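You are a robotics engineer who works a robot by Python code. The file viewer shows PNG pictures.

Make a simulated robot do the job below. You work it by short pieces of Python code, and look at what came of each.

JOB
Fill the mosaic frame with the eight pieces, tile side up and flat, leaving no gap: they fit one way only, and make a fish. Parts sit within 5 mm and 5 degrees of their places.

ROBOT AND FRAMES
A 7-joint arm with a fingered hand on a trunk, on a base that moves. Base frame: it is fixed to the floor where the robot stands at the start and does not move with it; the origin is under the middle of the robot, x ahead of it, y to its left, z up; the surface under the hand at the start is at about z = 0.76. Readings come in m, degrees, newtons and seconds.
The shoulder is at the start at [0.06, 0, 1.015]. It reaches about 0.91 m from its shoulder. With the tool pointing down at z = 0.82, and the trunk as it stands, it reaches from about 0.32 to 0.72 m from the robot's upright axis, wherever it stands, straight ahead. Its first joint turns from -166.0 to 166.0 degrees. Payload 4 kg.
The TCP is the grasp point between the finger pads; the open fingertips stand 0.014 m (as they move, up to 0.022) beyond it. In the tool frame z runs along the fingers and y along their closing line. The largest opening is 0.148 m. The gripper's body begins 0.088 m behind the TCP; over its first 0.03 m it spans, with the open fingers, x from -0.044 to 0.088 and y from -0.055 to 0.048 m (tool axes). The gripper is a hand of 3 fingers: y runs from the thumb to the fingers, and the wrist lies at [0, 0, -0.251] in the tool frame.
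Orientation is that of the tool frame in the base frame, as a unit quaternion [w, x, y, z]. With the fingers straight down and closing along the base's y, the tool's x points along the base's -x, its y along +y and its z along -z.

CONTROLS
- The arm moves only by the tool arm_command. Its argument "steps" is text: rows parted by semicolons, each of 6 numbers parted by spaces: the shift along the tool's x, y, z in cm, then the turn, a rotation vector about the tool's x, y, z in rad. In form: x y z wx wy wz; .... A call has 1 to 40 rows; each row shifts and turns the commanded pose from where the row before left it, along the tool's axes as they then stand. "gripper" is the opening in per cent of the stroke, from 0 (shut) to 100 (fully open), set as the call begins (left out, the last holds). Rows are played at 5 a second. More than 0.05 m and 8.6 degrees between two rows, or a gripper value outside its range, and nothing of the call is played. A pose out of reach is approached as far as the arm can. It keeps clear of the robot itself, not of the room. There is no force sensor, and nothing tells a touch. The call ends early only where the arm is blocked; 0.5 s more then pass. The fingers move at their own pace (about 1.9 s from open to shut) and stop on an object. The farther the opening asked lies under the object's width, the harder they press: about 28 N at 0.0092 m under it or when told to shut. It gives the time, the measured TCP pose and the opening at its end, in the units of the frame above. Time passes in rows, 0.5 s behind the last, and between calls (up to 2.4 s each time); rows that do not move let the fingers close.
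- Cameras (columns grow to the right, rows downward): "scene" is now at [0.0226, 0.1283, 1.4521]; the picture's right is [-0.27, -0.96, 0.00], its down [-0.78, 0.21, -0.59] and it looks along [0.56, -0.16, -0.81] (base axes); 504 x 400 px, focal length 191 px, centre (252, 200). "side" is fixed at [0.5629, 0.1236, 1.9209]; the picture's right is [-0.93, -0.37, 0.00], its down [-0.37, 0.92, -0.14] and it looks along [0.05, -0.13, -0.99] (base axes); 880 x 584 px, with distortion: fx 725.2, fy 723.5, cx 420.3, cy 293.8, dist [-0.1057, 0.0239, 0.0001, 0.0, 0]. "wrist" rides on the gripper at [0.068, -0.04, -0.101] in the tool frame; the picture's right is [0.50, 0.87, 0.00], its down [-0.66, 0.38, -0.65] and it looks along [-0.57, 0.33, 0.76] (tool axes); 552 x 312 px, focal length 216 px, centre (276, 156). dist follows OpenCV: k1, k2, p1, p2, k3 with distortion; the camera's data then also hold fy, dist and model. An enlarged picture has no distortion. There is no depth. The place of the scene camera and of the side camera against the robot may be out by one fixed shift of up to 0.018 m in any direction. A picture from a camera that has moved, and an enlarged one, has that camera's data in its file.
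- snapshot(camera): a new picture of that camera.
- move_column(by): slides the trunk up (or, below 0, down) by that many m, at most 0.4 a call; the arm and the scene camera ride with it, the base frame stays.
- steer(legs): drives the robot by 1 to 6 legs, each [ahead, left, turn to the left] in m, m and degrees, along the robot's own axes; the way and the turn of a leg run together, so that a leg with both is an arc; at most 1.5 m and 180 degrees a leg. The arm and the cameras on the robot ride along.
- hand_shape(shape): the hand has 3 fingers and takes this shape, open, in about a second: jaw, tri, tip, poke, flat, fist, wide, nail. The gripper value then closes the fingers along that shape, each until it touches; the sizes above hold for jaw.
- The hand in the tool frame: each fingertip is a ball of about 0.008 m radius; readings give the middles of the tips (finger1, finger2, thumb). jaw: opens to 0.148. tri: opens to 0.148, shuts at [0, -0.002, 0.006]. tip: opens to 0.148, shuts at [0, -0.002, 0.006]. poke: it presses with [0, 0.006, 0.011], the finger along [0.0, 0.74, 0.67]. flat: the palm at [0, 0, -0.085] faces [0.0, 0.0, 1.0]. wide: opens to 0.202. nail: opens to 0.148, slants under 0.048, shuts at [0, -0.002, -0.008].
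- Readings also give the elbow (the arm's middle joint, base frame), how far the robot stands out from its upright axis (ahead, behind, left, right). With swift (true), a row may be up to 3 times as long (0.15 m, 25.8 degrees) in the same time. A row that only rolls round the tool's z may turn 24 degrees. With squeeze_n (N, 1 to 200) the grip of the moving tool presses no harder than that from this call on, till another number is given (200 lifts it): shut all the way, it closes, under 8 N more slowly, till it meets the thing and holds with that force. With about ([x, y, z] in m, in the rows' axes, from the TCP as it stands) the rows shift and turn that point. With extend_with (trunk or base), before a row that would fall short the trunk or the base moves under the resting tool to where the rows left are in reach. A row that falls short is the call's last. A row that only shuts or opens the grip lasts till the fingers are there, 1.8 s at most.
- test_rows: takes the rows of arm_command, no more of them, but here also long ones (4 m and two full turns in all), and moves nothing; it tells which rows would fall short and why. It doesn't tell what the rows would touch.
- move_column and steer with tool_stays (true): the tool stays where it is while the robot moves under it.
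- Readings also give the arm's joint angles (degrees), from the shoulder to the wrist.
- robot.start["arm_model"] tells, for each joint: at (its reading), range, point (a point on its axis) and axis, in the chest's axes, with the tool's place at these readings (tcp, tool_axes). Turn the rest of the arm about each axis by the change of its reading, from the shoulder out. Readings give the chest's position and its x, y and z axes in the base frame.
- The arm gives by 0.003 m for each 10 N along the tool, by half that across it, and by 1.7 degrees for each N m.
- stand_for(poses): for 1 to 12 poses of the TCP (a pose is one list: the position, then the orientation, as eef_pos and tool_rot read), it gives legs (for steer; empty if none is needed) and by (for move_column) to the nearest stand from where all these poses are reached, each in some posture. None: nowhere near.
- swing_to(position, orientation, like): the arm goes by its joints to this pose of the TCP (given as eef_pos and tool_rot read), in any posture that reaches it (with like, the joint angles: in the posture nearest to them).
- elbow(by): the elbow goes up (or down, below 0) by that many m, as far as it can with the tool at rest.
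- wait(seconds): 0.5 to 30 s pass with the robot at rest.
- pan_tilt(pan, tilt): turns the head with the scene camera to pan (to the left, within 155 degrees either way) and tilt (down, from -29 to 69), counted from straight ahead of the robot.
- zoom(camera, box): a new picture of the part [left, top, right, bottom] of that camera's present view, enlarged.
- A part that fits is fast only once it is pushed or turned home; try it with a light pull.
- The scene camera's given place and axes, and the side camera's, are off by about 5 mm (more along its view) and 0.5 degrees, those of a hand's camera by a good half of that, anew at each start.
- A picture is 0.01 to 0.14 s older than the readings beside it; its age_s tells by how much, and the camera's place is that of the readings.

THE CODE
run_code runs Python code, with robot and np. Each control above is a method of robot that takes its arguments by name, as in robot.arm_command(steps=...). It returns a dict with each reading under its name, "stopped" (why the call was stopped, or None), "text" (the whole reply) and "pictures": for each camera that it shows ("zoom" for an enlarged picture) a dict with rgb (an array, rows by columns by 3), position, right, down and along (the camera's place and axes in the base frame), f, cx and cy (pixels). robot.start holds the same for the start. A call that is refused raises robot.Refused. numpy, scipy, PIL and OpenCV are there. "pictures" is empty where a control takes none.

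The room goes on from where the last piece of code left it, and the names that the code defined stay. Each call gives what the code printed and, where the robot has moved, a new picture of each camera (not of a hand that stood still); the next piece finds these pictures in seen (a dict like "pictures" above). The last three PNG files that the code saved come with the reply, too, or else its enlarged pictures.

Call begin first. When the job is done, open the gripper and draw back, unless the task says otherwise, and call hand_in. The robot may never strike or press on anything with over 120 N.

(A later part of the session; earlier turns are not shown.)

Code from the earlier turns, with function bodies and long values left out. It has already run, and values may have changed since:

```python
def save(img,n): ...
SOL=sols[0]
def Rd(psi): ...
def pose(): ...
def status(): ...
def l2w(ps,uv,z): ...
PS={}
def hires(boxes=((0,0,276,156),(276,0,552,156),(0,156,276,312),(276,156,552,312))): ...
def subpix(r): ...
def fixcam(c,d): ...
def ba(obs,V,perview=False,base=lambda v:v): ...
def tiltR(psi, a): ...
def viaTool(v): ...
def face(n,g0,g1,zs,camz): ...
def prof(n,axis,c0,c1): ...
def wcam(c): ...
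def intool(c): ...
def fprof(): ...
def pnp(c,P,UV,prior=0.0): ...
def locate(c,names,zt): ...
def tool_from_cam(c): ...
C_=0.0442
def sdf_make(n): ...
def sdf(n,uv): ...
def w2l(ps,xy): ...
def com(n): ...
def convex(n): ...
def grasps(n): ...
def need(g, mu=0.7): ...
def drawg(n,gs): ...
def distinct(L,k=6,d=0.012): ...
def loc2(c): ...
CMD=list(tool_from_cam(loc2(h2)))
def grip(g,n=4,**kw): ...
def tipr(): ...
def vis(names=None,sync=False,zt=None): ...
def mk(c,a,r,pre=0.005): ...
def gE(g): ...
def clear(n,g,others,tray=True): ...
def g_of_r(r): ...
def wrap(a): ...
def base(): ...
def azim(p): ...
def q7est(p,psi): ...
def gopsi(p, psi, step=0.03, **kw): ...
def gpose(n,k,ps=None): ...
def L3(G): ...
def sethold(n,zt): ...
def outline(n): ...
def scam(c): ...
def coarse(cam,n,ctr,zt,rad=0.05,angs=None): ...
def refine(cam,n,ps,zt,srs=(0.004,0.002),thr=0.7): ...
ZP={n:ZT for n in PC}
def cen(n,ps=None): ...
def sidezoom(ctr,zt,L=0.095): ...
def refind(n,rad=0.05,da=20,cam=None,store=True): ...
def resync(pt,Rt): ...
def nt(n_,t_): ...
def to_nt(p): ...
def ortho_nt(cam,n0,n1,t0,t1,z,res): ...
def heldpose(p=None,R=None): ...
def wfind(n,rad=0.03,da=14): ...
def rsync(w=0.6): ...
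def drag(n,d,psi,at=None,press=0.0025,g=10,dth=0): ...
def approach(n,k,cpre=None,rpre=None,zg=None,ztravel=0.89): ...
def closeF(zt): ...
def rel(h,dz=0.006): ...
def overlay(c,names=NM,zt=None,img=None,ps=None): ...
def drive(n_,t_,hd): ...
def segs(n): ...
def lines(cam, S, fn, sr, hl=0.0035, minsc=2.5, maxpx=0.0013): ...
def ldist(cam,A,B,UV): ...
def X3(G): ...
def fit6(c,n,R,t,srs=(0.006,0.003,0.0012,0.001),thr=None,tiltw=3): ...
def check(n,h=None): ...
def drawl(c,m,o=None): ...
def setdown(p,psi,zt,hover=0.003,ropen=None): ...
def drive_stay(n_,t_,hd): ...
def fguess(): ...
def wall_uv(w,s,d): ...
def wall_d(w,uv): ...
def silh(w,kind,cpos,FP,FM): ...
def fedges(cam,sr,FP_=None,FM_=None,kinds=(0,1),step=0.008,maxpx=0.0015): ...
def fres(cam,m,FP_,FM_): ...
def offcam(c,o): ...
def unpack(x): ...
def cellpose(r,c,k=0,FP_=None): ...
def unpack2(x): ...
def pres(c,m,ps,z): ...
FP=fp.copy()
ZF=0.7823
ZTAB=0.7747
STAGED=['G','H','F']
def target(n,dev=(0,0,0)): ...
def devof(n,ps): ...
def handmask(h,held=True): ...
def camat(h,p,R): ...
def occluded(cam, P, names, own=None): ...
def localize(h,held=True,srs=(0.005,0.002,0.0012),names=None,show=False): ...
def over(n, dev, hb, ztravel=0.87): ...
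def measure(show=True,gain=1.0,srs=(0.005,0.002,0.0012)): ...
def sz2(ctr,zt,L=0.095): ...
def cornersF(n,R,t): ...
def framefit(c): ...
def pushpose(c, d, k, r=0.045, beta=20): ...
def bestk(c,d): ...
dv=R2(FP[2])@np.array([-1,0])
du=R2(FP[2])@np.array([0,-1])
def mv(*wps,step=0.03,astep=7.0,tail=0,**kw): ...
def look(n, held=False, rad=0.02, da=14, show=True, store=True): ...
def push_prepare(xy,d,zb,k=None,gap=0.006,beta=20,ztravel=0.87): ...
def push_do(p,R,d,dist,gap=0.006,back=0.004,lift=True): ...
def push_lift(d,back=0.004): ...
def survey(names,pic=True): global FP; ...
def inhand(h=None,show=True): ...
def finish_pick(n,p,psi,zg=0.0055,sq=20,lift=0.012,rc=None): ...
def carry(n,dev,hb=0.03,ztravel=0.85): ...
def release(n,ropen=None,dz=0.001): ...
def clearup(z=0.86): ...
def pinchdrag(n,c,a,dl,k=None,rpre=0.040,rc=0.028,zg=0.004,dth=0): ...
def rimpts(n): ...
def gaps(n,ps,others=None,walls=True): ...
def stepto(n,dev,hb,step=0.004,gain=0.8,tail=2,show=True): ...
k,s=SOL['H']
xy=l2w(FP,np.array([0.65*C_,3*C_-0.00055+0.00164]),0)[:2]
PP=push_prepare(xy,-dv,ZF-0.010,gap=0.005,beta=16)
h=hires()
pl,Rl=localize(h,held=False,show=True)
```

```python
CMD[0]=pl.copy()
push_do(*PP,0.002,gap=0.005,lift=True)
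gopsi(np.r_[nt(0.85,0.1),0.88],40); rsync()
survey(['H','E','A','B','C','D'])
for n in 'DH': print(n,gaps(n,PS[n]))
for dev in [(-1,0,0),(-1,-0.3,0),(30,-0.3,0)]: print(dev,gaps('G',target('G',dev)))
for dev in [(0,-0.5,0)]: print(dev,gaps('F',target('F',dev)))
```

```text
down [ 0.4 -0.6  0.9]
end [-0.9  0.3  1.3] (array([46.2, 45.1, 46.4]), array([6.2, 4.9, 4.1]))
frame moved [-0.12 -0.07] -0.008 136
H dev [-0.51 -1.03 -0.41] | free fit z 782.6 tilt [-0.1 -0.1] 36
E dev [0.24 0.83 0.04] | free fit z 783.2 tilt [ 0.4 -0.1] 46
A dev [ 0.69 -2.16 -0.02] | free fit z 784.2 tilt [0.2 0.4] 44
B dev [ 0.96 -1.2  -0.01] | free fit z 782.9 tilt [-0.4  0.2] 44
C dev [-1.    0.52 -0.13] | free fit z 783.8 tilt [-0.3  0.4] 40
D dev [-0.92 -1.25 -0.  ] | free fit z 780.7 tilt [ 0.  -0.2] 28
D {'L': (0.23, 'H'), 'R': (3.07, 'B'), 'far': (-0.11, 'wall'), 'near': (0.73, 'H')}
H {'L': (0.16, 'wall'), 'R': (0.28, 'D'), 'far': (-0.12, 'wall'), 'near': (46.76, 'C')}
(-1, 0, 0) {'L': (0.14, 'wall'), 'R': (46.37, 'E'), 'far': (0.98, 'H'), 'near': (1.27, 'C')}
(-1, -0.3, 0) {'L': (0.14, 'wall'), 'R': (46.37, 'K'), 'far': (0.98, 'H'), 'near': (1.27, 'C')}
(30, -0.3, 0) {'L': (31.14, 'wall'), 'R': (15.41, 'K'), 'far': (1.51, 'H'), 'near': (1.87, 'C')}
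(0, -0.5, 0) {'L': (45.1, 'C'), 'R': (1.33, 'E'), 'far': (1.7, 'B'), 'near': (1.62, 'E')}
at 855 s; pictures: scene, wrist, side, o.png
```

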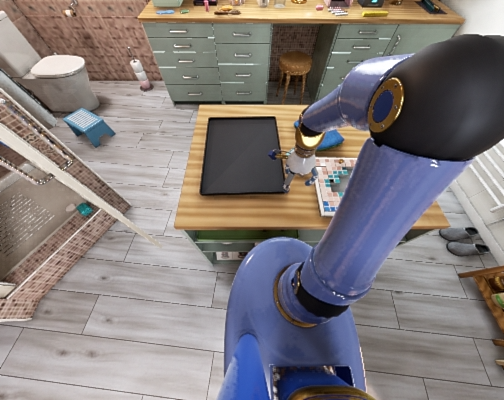

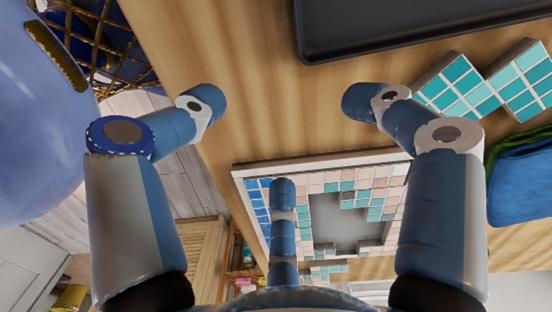

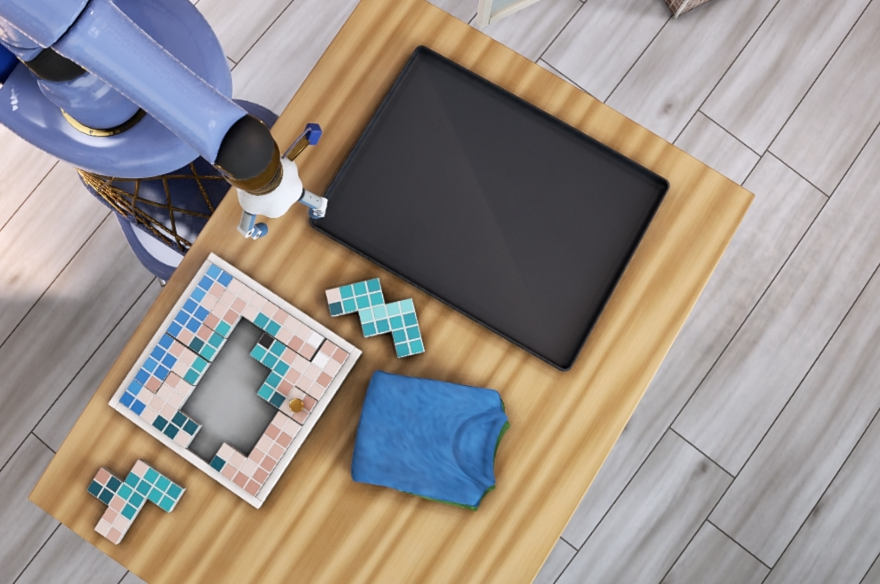

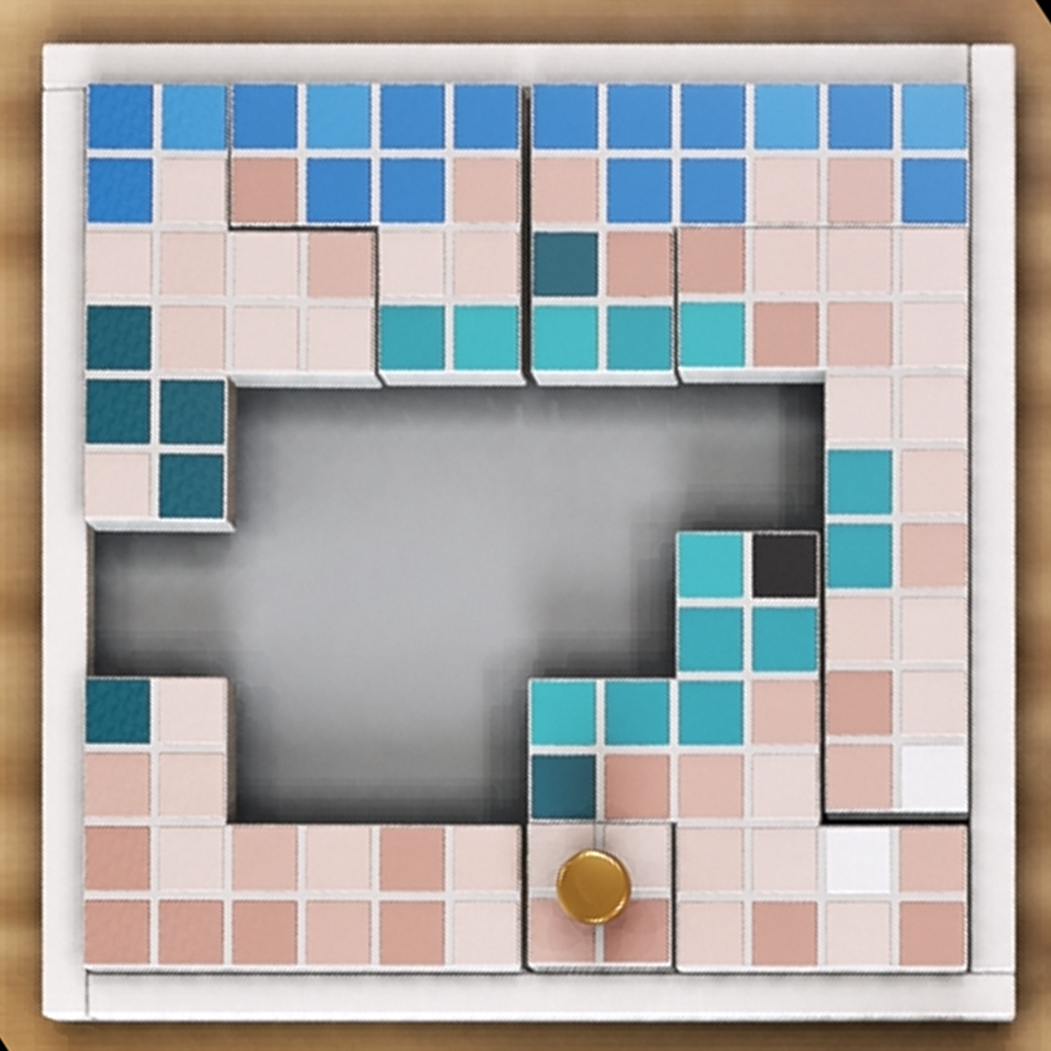

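```python
drive(1.268,0.32,170); rsync(1.0); status()
gopsi(np.r_[nt(0.82,0.25),0.88],40); rsync()
refind('G',0.015,6)
print([(gpose('G',k),q7est(*gpose('G',k))) for k in range(3)])
for k in range(3):
    p_,psi_=gpose('G',k,target('G',(33,-0.3,0))); print(k,p_,psi_,q7est(p_,psi_))
img=sidezoom(cen('G'),ZTAB,0.12); save(img['rgb'],'v.png'); print(ZP['G'])
```

```text
base nt [1.269 0.319] 169.9 tool-cmd [ 0.2 -2.1  0.5] [0.494, 0.325, 0.33, 0.307]
p [0.8953 0.1885 0.8804] yaw 40.13 tilt [-0.33  0.24] open 0.0757 q [9.5, 11.9, 8.3, 123.7, -2.6, 44.2, 40.1] base [1.3046, 0.1028, 169.9] t 857.0
G score 0.77 nodes 9 rms 0.04 centre [926.7 461.9] ang -99.93 moved [1.6 2.3] 0.01
[((array([0.93793608, 0.46895724]), np.float64(-99.92513177382028)), np.float64(144.9334708304507)), ((array([0.93793608, 0.46895724]), np.float64(140.07486822617972)), np.float64(-95.06652916954928)), ((array([0.93793608, 0.46895724]), np.float64(20.074868226179717)), np.float64(24.933470830450716))]
0 [0.83196641 0.27078287] -11.162928821001913 81.56064416505689
1 [0.83196641 0.27078287] -131.1629288210019 -158.43935583494311
2 [0.83196641 0.27078287] 108.83707117899814 -38.43935583494317
0.7746854576633257
at 859 s; pictures: scene, wrist, side, v.png
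```

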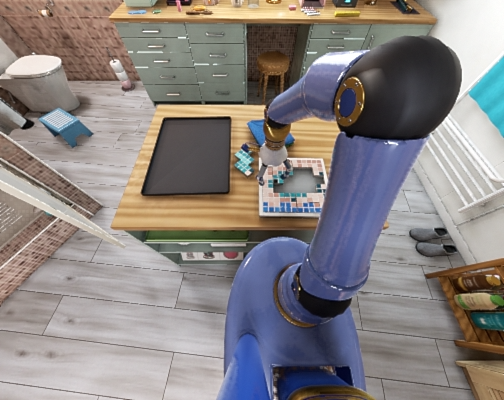

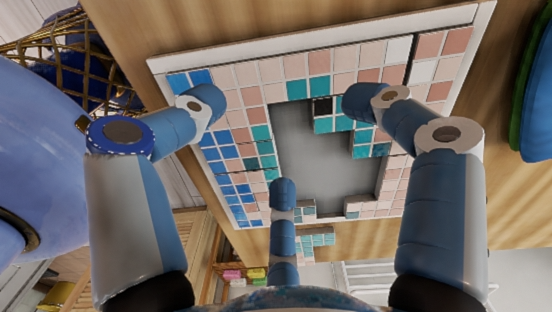

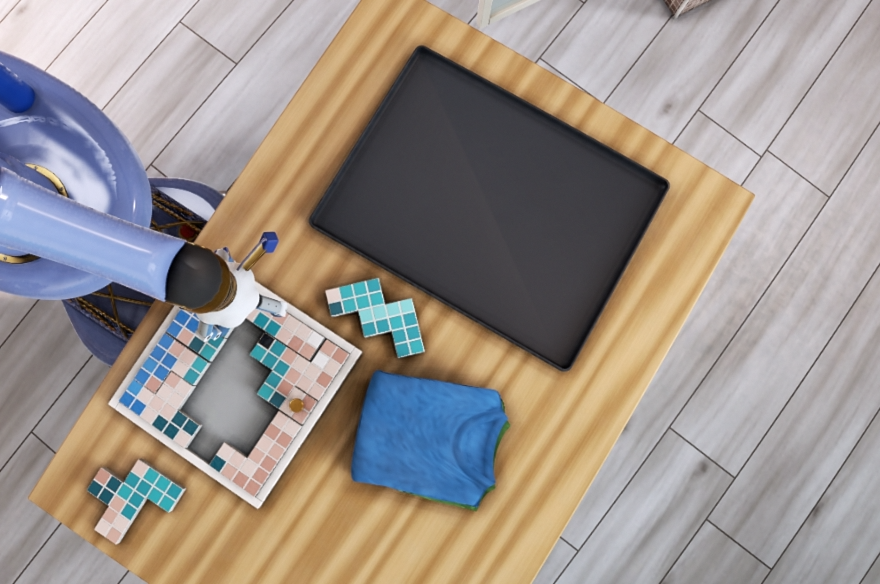

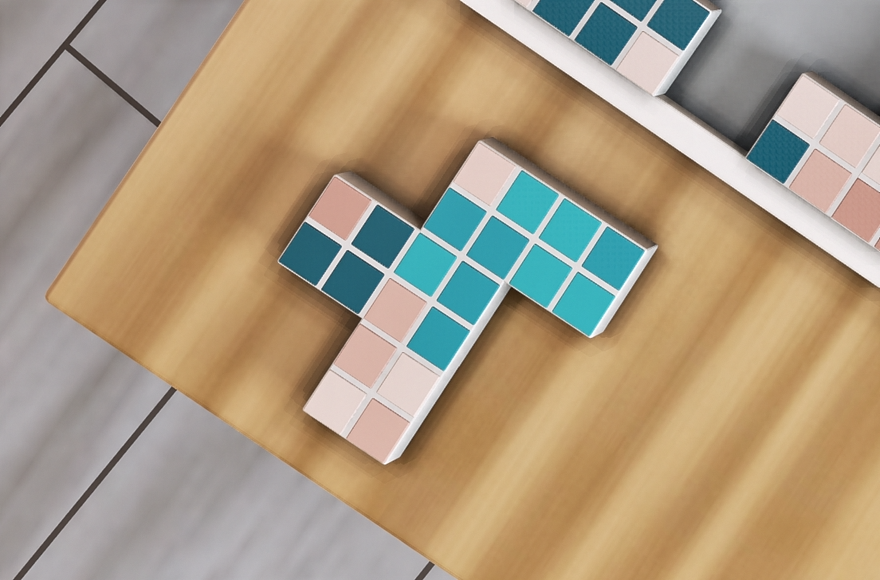

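```python
p,psi,h=approach('G',2,ztravel=0.87)
save(h['rgb'],'v.png'); status()
```

```text
check G k 47 rms 0.09 tool-cmd [ 1.28  3.38 -0.97] yaw 0.02 tilt [-0.24  0.18]
(array([44.9, 44.6, 44.8]), array([5.9, 6.8, 6.8])) [36.4, 36.0, -3.3, 102.2, 2.9, 41.7, 18.5]
p [0.9376 0.4689 0.7985] yaw 20.04 tilt [-0.25  0.07] open 0.0727 q [36.4, 36.0, -3.3, 102.2, 2.9, 41.7, 18.5] base [1.3045, 0.1025, 169.9] t 864.2
at 864 s; pictures: scene, wrist, side, v.png
```

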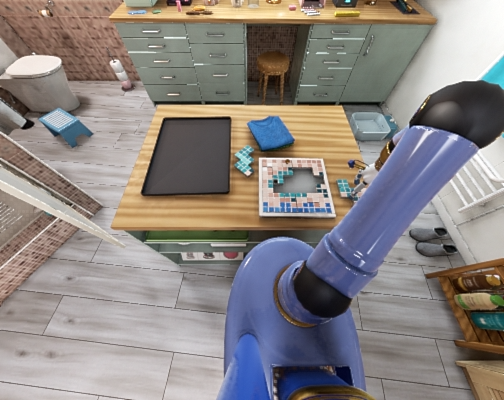

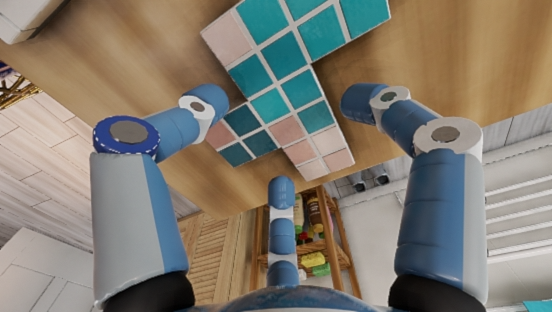

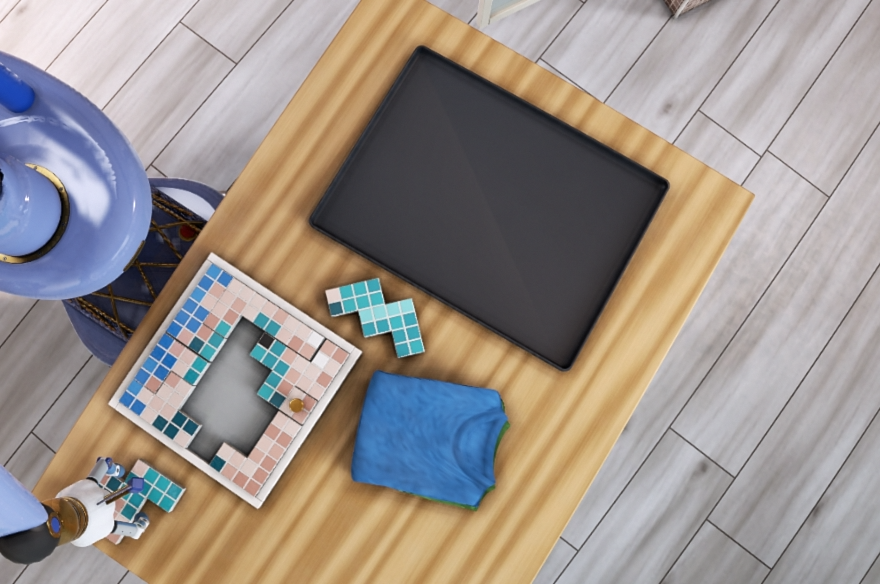

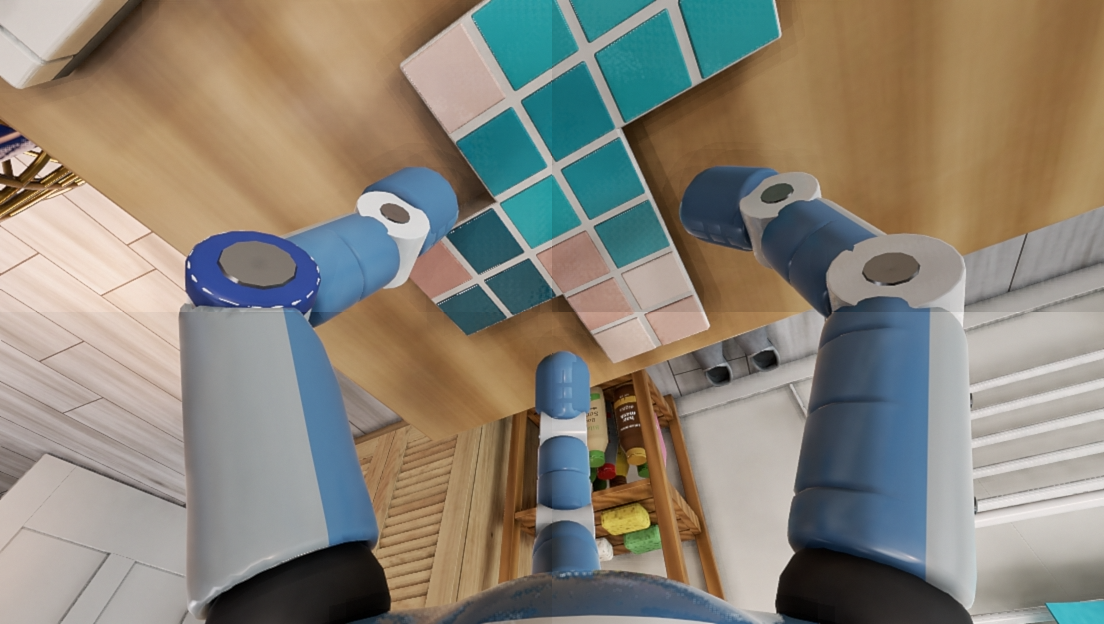

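```python
mv((np.r_[p,ZP['G']+0.021],Rd(psi),0.006),tail=1); pt,Rt,h=check('G'); resync(pt,Rt)
h=finish_pick('G',p,psi,zg=0.005,sq=20,lift=0.008)
STAGED.remove('G')
save(h['rgb'],'v.png'); status()
```

```text
check G k 45 rms 0.11 tool-cmd [-0.67 -0.12  0.51] yaw 0.05 tilt [-0.28  0.26]
check G k 46 rms 0.11 tool-cmd [ 0.75  0.82 -0.44] yaw 0.01 tilt [-0.22  0.18]
inhand G [ 0.98 -0.53  4.56] tilt [0.14 0.24] yaw -59.99 n 46 rms 0.11
(array([36.1, 30.2, 32. ]), array([5.2, 4.3, 5.9]))
inhand G [ 1.37 -0.3   3.85] tilt [0.56 0.35] yaw -59.91 n 45 rms 0.11
inhand G [ 1.78 -0.32  3.86] tilt [0.93 0.22] yaw -60.81 n 45 rms 0.12
(array([37.5, 30.9, 32. ]), array([4.9, 5. , 5.9]))
inhand G [1.81 0.45 4.03] tilt [0.63 0.73] yaw -61.04 n 45 rms 0.11
p [0.9366 0.4672 0.7877] yaw 20.04 tilt [-0.13  0.09] open 0.0539 q [36.1, 36.9, -3.3, 102.8, 3.0, 40.2, 18.7] base [1.3045, 0.1025, 169.9] t 873.3
at 873 s; pictures: scene, wrist, side, v.png
```

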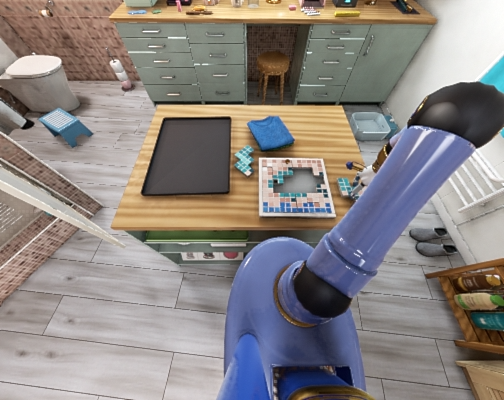

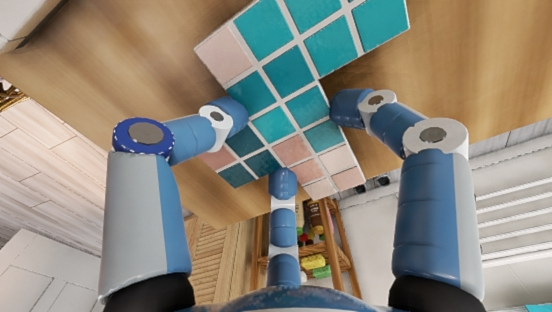

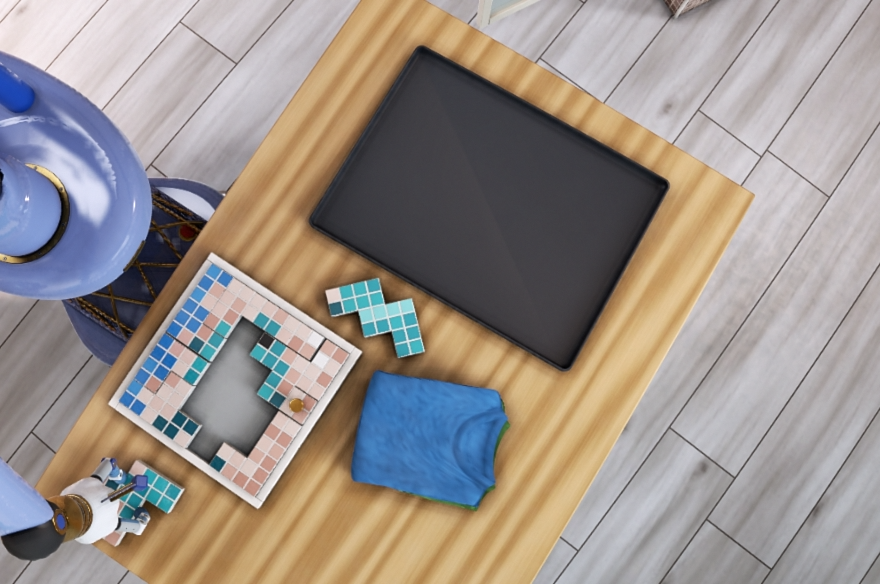

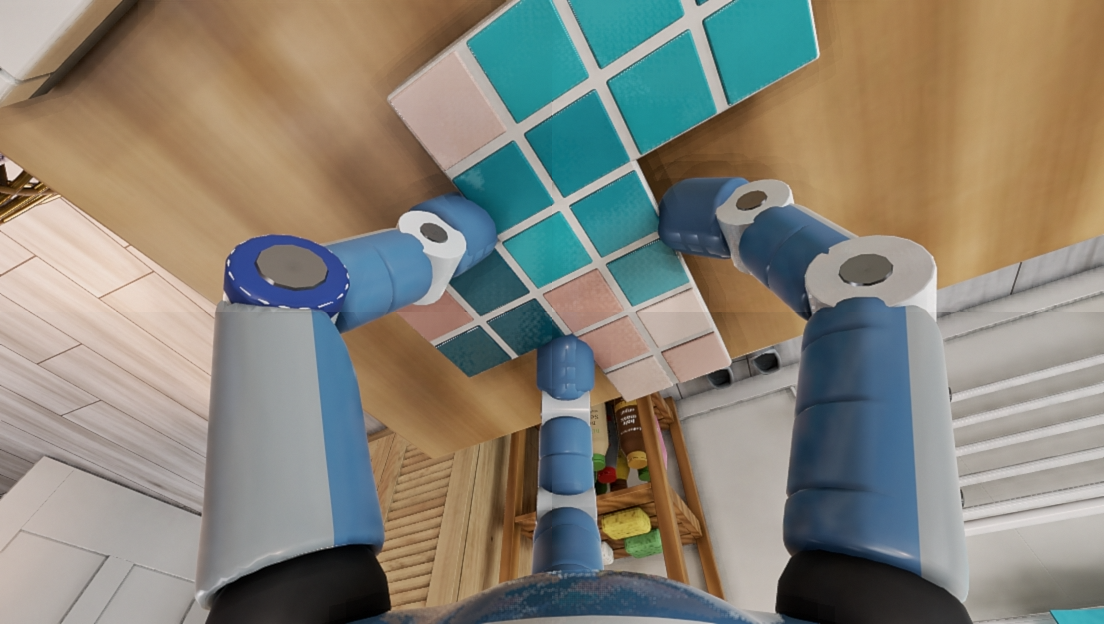

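```python
dvG=(33,-0.3,0)
carry('G',dvG,hb=0.028,ztravel=0.835)
o=measure(); print(gaps('G',o[0]))
o=stepto('G',dvG,0.021)
o=stepto('G',dvG,0.0175)
```

```text
inhand G [1.81 0.48 4.04] tilt [0.65 0.74] yaw -61.07 n 45 rms 0.09
inhand G [2.17 1.23 4.27] tilt [0.4  1.05] yaw -61.89 n 49 rms 0.14
p [0.8319 0.272  0.8155] yaw 107.09 tilt [-0.91 -1.04] open 0.0532 q [27.4, 31.7, 20.0, 108.7, -13.9, 41.6, -27.0] base [1.3045, 0.1025, 169.9] t 878.5
inhand G [2.17 1.22 4.24] tilt [0.36 1.07] yaw -61.88 n 49 rms 0.13
 loc: edges [ 0 14 19  0] {'K': 1, 'H': 20, 'E': 26, 'A': 2, 'C': 8} med 0.11 sig [0.05 0.05 0.03] tool-cmd [-0.34 -0.83  0.05] -0.01
 => G dev [3.458e+01 7.000e-02 3.000e-02] underside 28.6 tilt [-0.03  0.24]
{'L': (35.71, 'wall'), 'R': (10.79, 'K'), 'far': (1.92, 'H'), 'near': (1.48, 'C')}
inhand G [2.17 1.23 4.24] tilt [0.37 1.09] yaw -61.88 n 49 rms 0.15
 loc: edges [ 0 14 18  0] {'H': 20, 'E': 26, 'A': 1, 'C': 14} med 0.11 sig [0.04 0.04 0.03] tool-cmd [ 0.39 -0.57 -0.5 ] 0.07
 => G dev [33.45 -0.8   0.07] underside 20.4 tilt [-0.1  -0.27]
    gaps {'L': (34.58, 'wall'), 'R': (11.96, 'K'), 'far': (1.08, 'H'), 'near': (2.3, 'C')}
inhand G [2.08 1.44 4.19] tilt [0.39 1.16] yaw -61.61 n 49 rms 0.15
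 loc: edges [ 0 14 18  0] {'H': 19, 'E': 25, 'A': 1, 'C': 18} med 0.09 sig [0.03 0.04 0.03] tool-cmd [-0.09 -0.23 -0.17] 0.05
 => G dev [ 3.329e+01  1.000e-02 -2.100e-01] underside 17.4 tilt [-0.01  0.12]
    gaps {'L': (34.32, 'wall'), 'R': (12.31, 'E'), 'far': (1.75, 'H'), 'near': (1.74, 'C')}
at 880 s; pictures: scene, wrist, side, v.png
```

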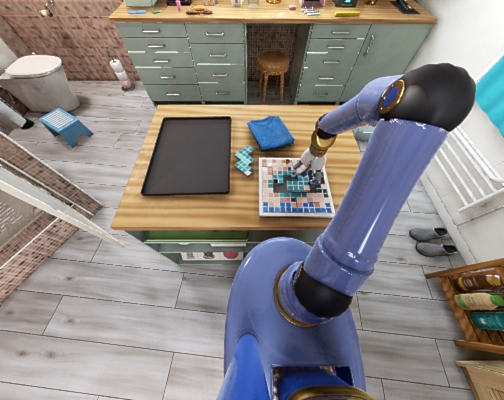

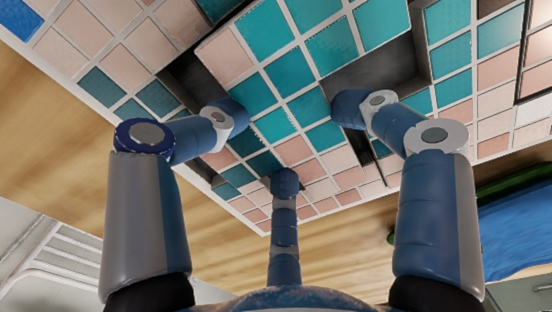

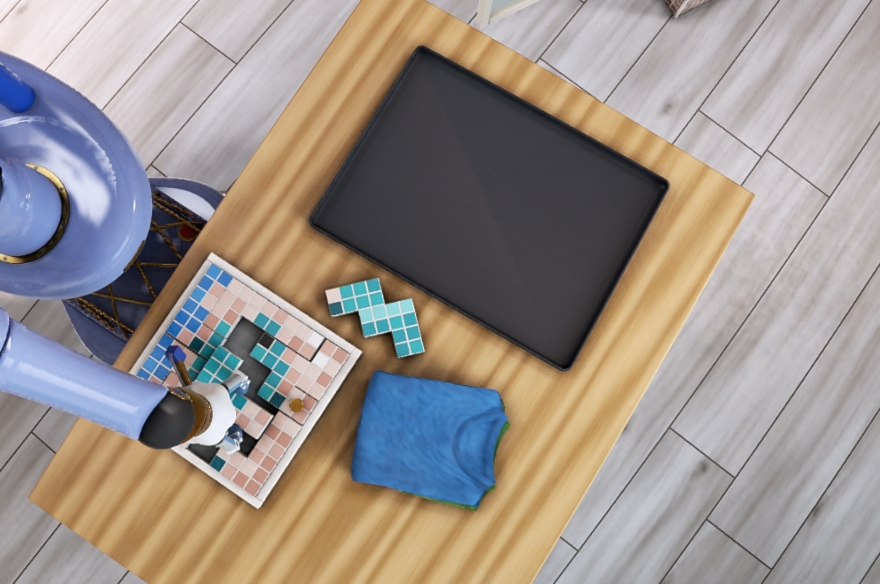

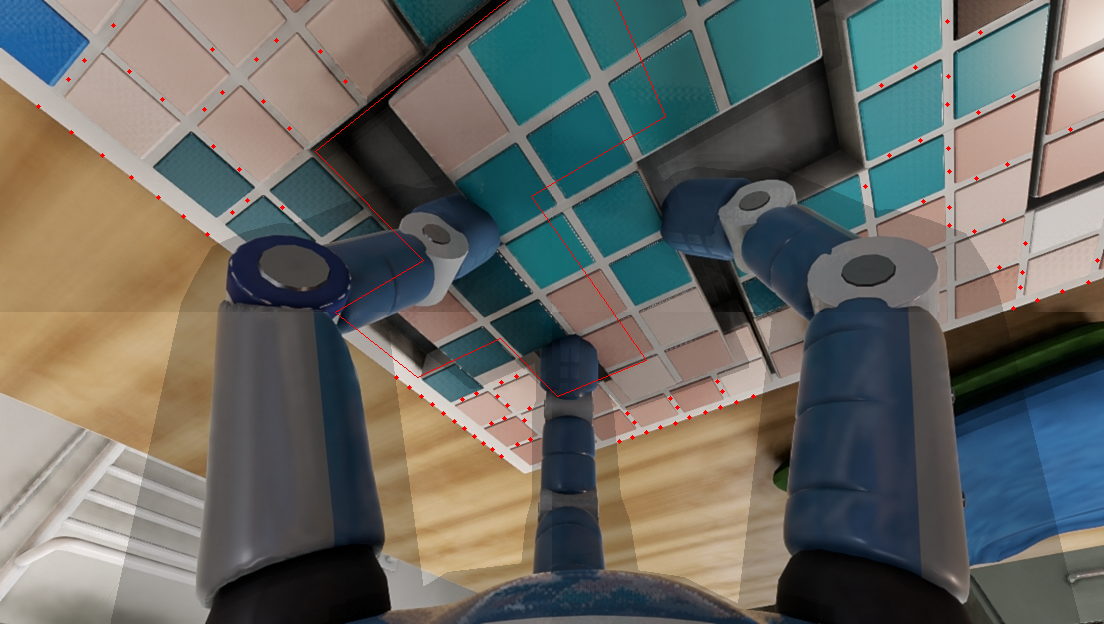

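```python
dvG=(33,-0.15,-0.1)
o=stepto('G',dvG,0.013,step=0.003)
if np.abs(o[2]).max()<1.0 and abs(o[1]-0.013)<0.001:
    o=stepto('G',dvG,0.007,step=0.003)
    if np.abs(o[2]).max()<1.0 and abs(o[1]-0.007)<0.001:
        o=stepto('G',dvG,0.002,step=0.003)
print(tipr())
```

```text
inhand G [2.07 1.4  4.31] tilt [0.42 0.82] yaw -61.61 n 49 rms 0.13
 loc: edges [ 0 14 18  0] {'H': 19, 'E': 24, 'C': 21} med 0.11 sig [0.03 0.03 0.02] tool-cmd [-0.41 -0.11  0.27] -0.1
 => G dev [33.19  0.22 -0.21] underside 13.2 tilt [0.33 0.2 ]
    gaps {'L': (34.22, 'wall'), 'R': (12.38, 'E'), 'far': (1.97, 'H'), 'near': (1.53, 'C')}
inhand G [2.07 1.4  4.31] tilt [0.42 0.82] yaw -61.61 n 49 rms 0.15
 loc: edges [ 0 13 16  0] {'H': 20, 'E': 25, 'C': 29} med 0.13 sig [0.03 0.03 0.02] tool-cmd [0.11 0.02 0.26] -0.1
 => G dev [32.96 -0.21 -0.2 ] underside 7.2 tilt [ 0.23 -0.3 ]
    gaps {'L': (33.99, 'wall'), 'R': (12.67, 'E'), 'far': (1.54, 'H'), 'near': (1.96, 'C')}
inhand G [2.07 1.4  4.31] tilt [0.43 0.81] yaw -61.61 n 49 rms 0.13
 loc: edges [ 0 13 16  0] {'H': 16, 'E': 25, 'C': 31} med 0.13 sig [0.03 0.03 0.02] tool-cmd [-0.22 -0.05  0.12] -0.11
 => G dev [33.12  0.07 -0.22] underside 2.2 tilt [-0.13  0.24]
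    gaps {'L': (34.14, 'wall'), 'R': (12.47, 'E'), 'far': (1.81, 'H'), 'near': (1.68, 'C')}
(array([38.4, 30.4, 31.3]), array([5.3, 4.7, 4.8]))
at 883 s; pictures: scene, wrist, side, v.png
```

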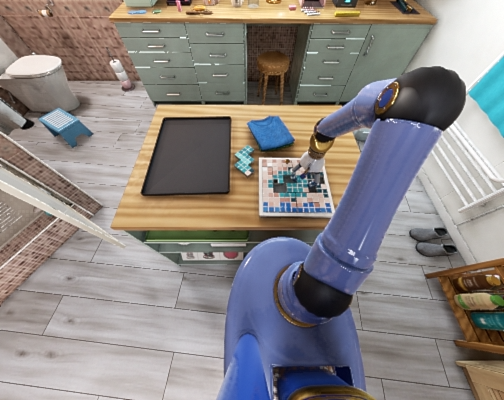

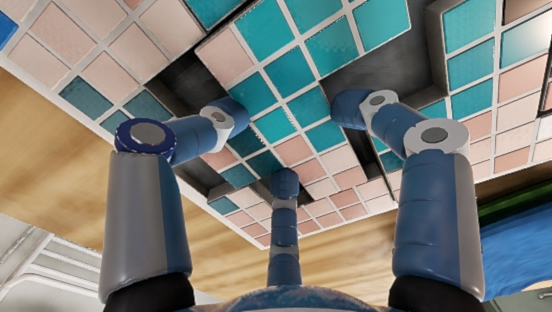

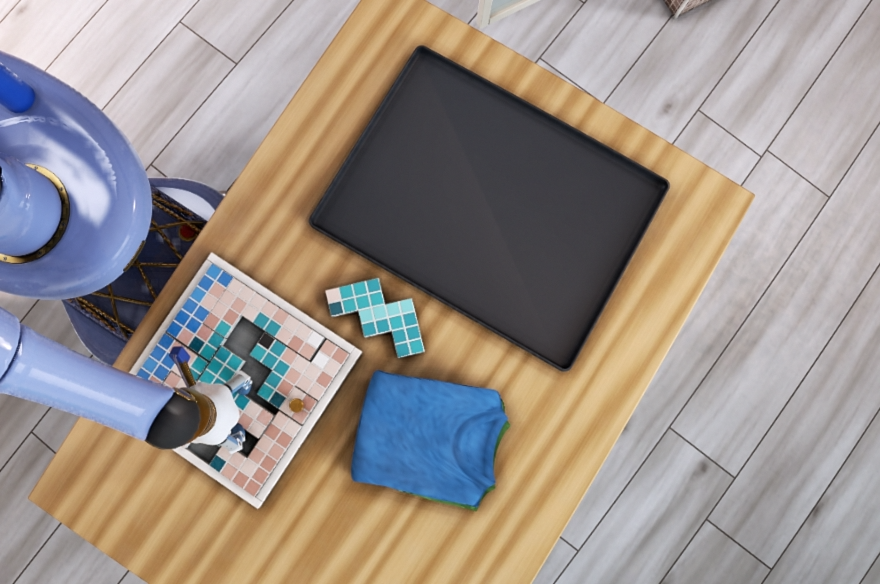

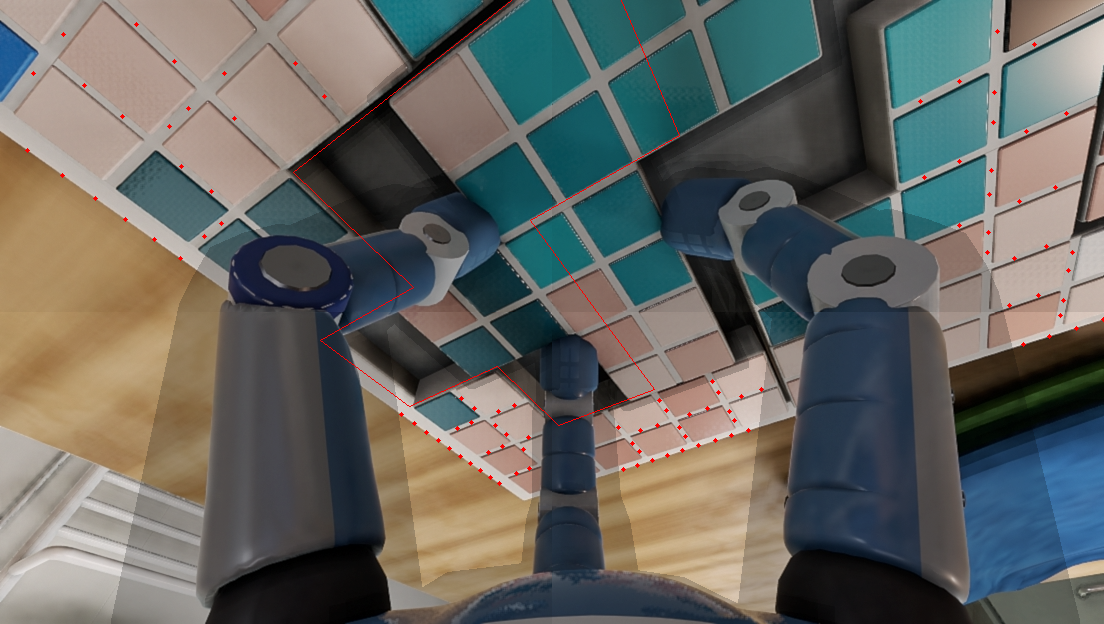

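```python
ps,hb_,tl=release('G',0.0415,dz=0.002)
clearup(); status()
print(gaps('G',PS['G']))
xy=l2w(PS['G'],np.array([2*C_-0.00055,1.45*C_]),0)[:2]
for k in range(3):
    c=np.r_[xy,0.78]; pp,RR,psi_=pushpose(c,-du,k,beta=16); print(k,psi_,q7est(pp,psi_))
```

```text
(array([42.6, 40.9, 42.5]), array([5.8, 5.9, 7.2]))
released: grip centre [2.57 1.69 6.14] tilt [0.96 0.72] yaw -61.28 49 0.14
 loc: edges [ 0 15 16  0] {'H': 16, 'E': 25, 'C': 30} med 0.11 sig [0.03 0.03 0.02] tool-cmd [-0.16  0.07 -0.33] -0.02
 released G [33.72  0.28 -0.55] height -0.1 [ 0.09 -0.21]
p [0.833  0.274  0.8616] yaw 107.09 tilt [-0.52 -0.9 ] open 0.068 q [28.7, 26.9, 21.3, 106.6, -11.3, 48.4, -29.2] base [1.3045, 0.1025, 169.9] t 886.4
{'L': (34.58, 'wall'), 'R': (11.72, 'E'), 'far': (1.77, 'H'), 'near': (1.34, 'C')}
0 108.83707117899803 -39.85958653049789
1 -131.16292882100194 -159.85958653049795
2 -11.162928821001913 80.14041346950205
at 886 s; pictures: scene, wrist, side, v.png
```

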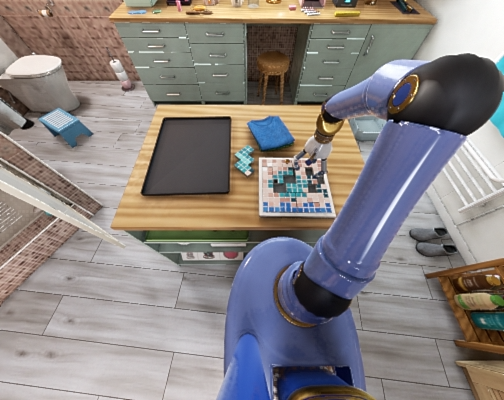

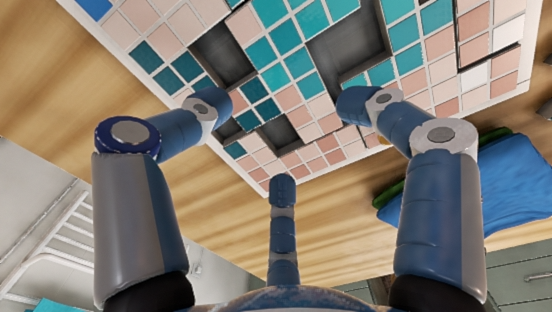

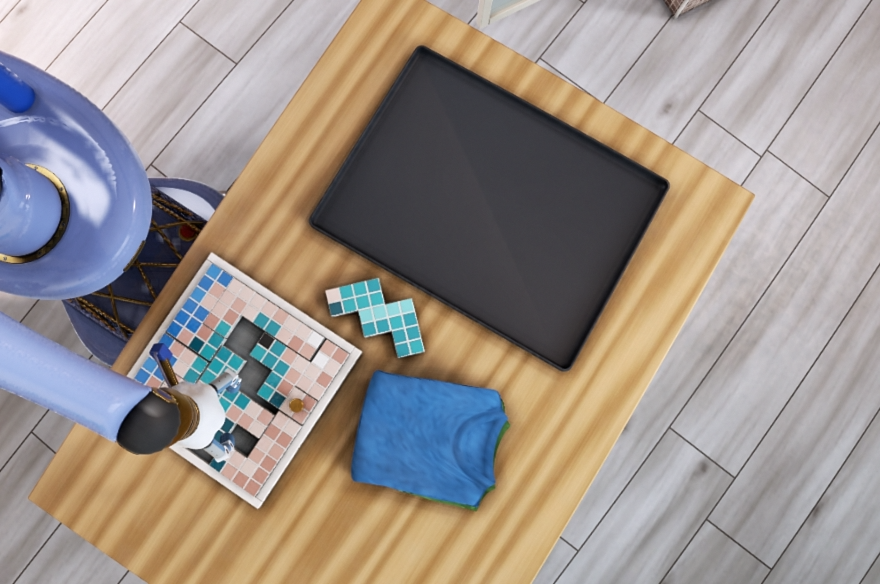

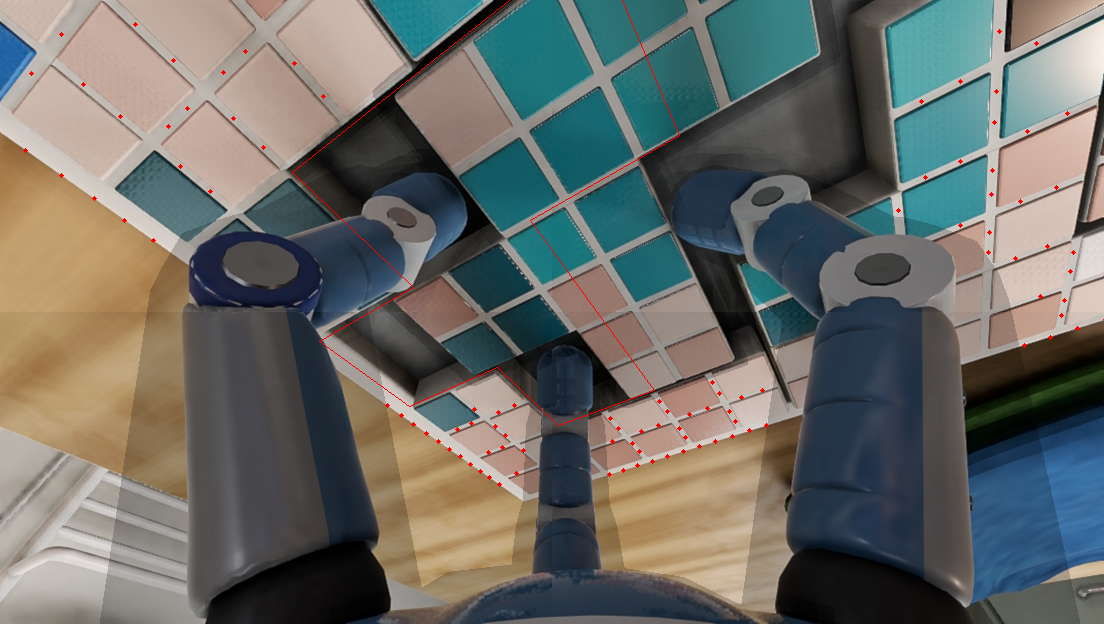

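```python
xy=l2w(PS['G'],np.array([2*C_-0.00055,1.34*C_]),0)[:2]
PP=push_prepare(xy,-du,ZF-0.011,k=0,gap=0.006,beta=16,ztravel=0.862)
h=hires(); pl,Rl=localize(h,held=False,show=True); CMD[0]=pl.copy()
push_do(*PP,0.022,gap=0.006,lift=False)
look('G',rad=0.03,da=4); print(devof('G',PS['G']).round(2), gaps('G',PS['G']))
```

```text
finger 0 psi 109
(array([45.1, 45.1, 45.5]), array([5.7, 5.7, 6.2]))
 loc: edges [ 0 15 22  0] {'H': 16, 'E': 21, 'C': 31} med 0.12 sig [0.04 0.04 0.03] tool-cmd [ 0.26  0.07 -0.06] 0.14
down [0.3 0.5 0.3]
end [ 0.6  0.6 -1.4] (array([44.2, 45.1, 45.5]), array([4.8, 5.7, 6.2]))
 loc: edges [ 0 12 19  0] {'H': 9, 'E': 6, 'C': 24} med 0.14 sig [0.06 0.06 0.04] tool-cmd [-0.47 -0.09 -1.4 ] 0.14
G dev [ 8.39 -0.04 -1.81] z 782.3 tilt [ 0.03 -0.18] 52
[ 8.39 -0.04 -1.81] {'L': (8.33, 'C'), 'R': (36.12, 'A'), 'far': (0.19, 'H'), 'near': (1.17, 'C')}
at 893 s; pictures: scene, wrist, side, v.png
```

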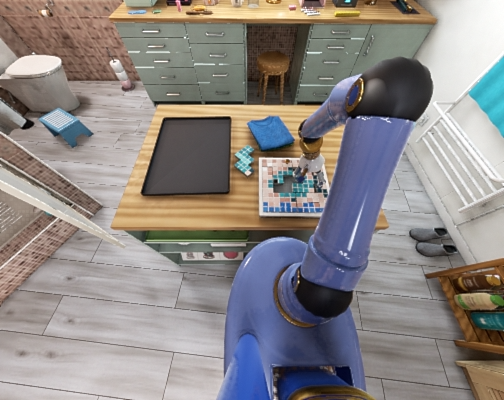

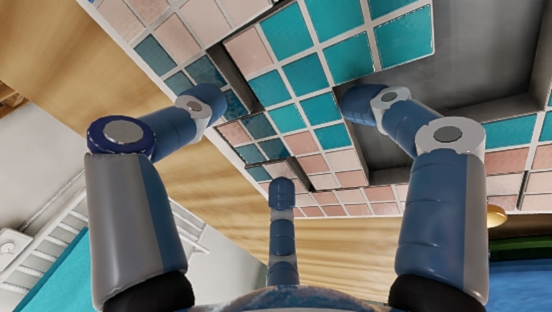

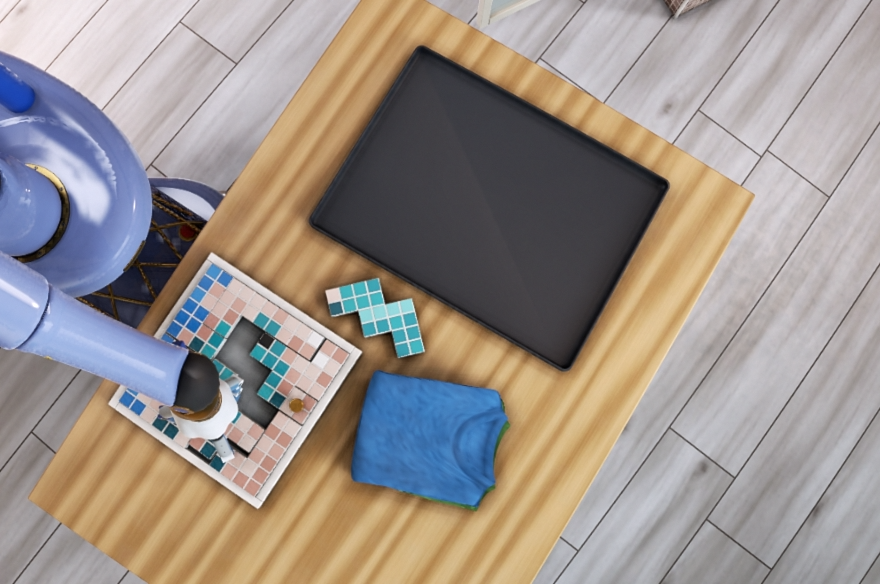

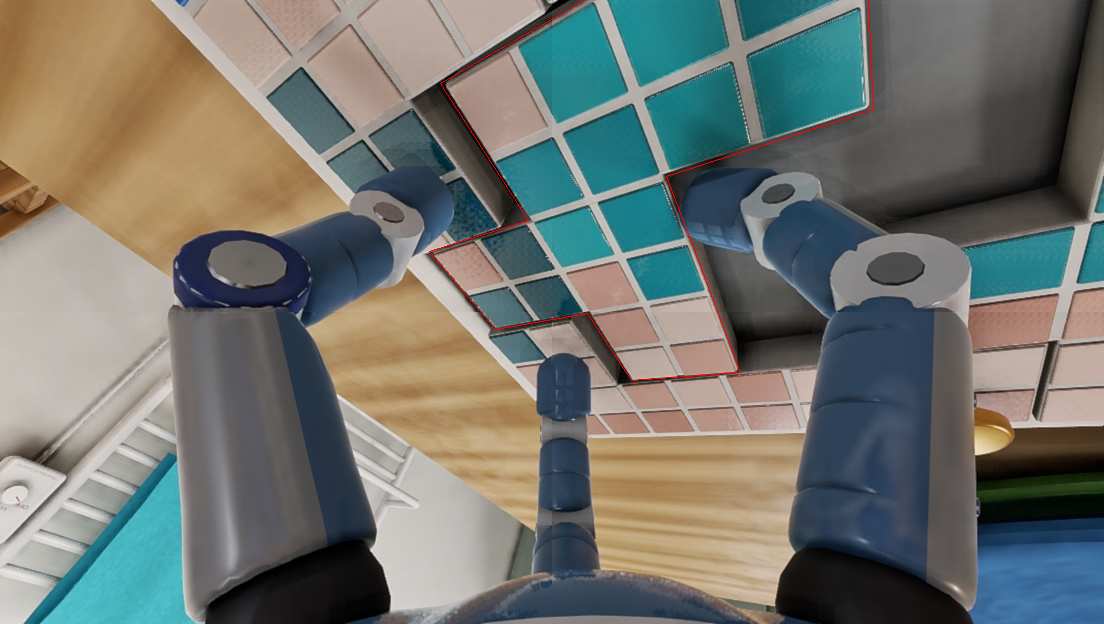

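```python
mv((CMD[0]-np.r_[du,0]*0.0098,None,0.003),tail=2); print(((pose()[0]-CMD[0])*1000).round(1),tipr())
look('G',rad=0.012,da=4); print(devof('G',PS['G']).round(2), gaps('G',PS['G']))
```

```text
[0.3 0.  0.6] (array([45.8, 45.1, 45.5]), array([5.5, 5.7, 6.2]))
 loc: edges [ 0 12 17  0] {'K': 2, 'H': 11, 'E': 2, 'C': 26} med 0.14 sig [0.05 0.06 0.05] tool-cmd [-0.28 -0.13  0.27] 0.13
G dev [ 0.48  0.31 -1.89] z 782.3 tilt [ 0.06 -0.23] 51
[ 0.48  0.31 -1.89] {'L': (0.06, 'C'), 'R': (43.84, 'E'), 'far': (0.51, 'H'), 'near': (0.3, 'C')}
at 894 s; pictures: scene, wrist, side, v.png
```

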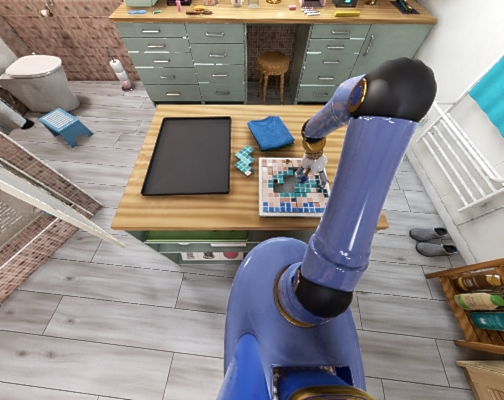

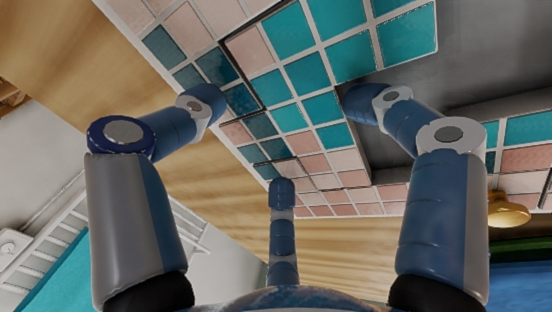

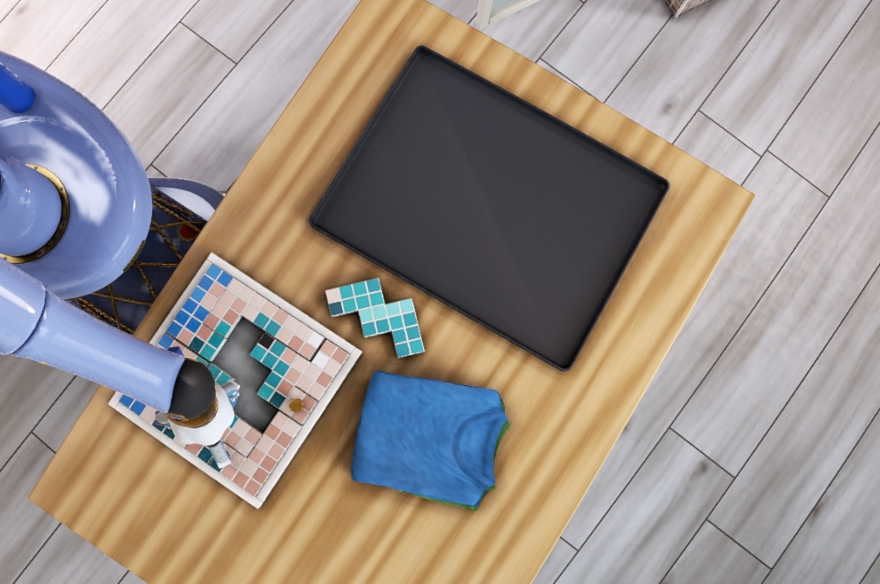

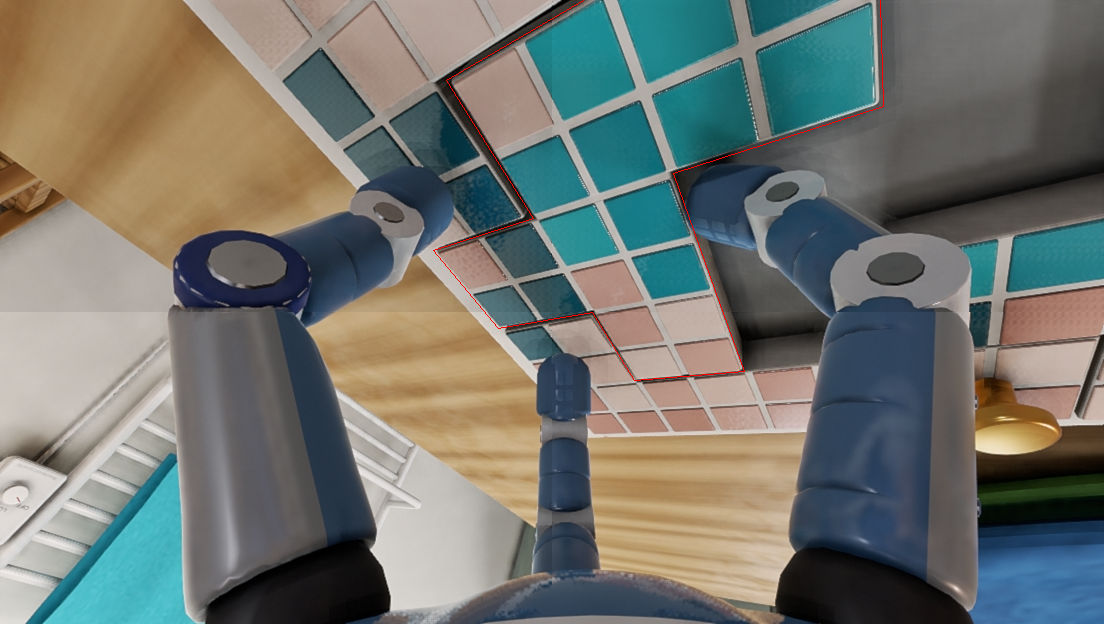

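```python
mv((CMD[0]-np.r_[du,0]*0.0028,None,0.003),tail=2); print(((pose()[0]-CMD[0])*1000).round(1),tipr())
look('G',rad=0.005,da=3); print(devof('G',PS['G']).round(2), gaps('G',PS['G']))
```

```text
[ 0.9 -0.2  0.7] (array([45.8, 45.1, 45.5]), array([5.5, 5.7, 6.2]))
 loc: edges [ 0 12 16  0] {'K': 2, 'H': 9, 'E': 2, 'C': 26} med 0.14 sig [0.06 0.09 0.05] tool-cmd [ 0.18 -0.95  0.23] 0.19
G dev [-0.6  -0.02 -0.83] z 782.3 tilt [ 0.04 -0.19] 50
[-0.6  -0.02 -0.83] {'L': (0.11, 'wall'), 'R': (45.41, 'E'), 'far': (1.4, 'H'), 'near': (0.6, 'C')}
at 895 s; pictures: scene, wrist, side, v.png
```

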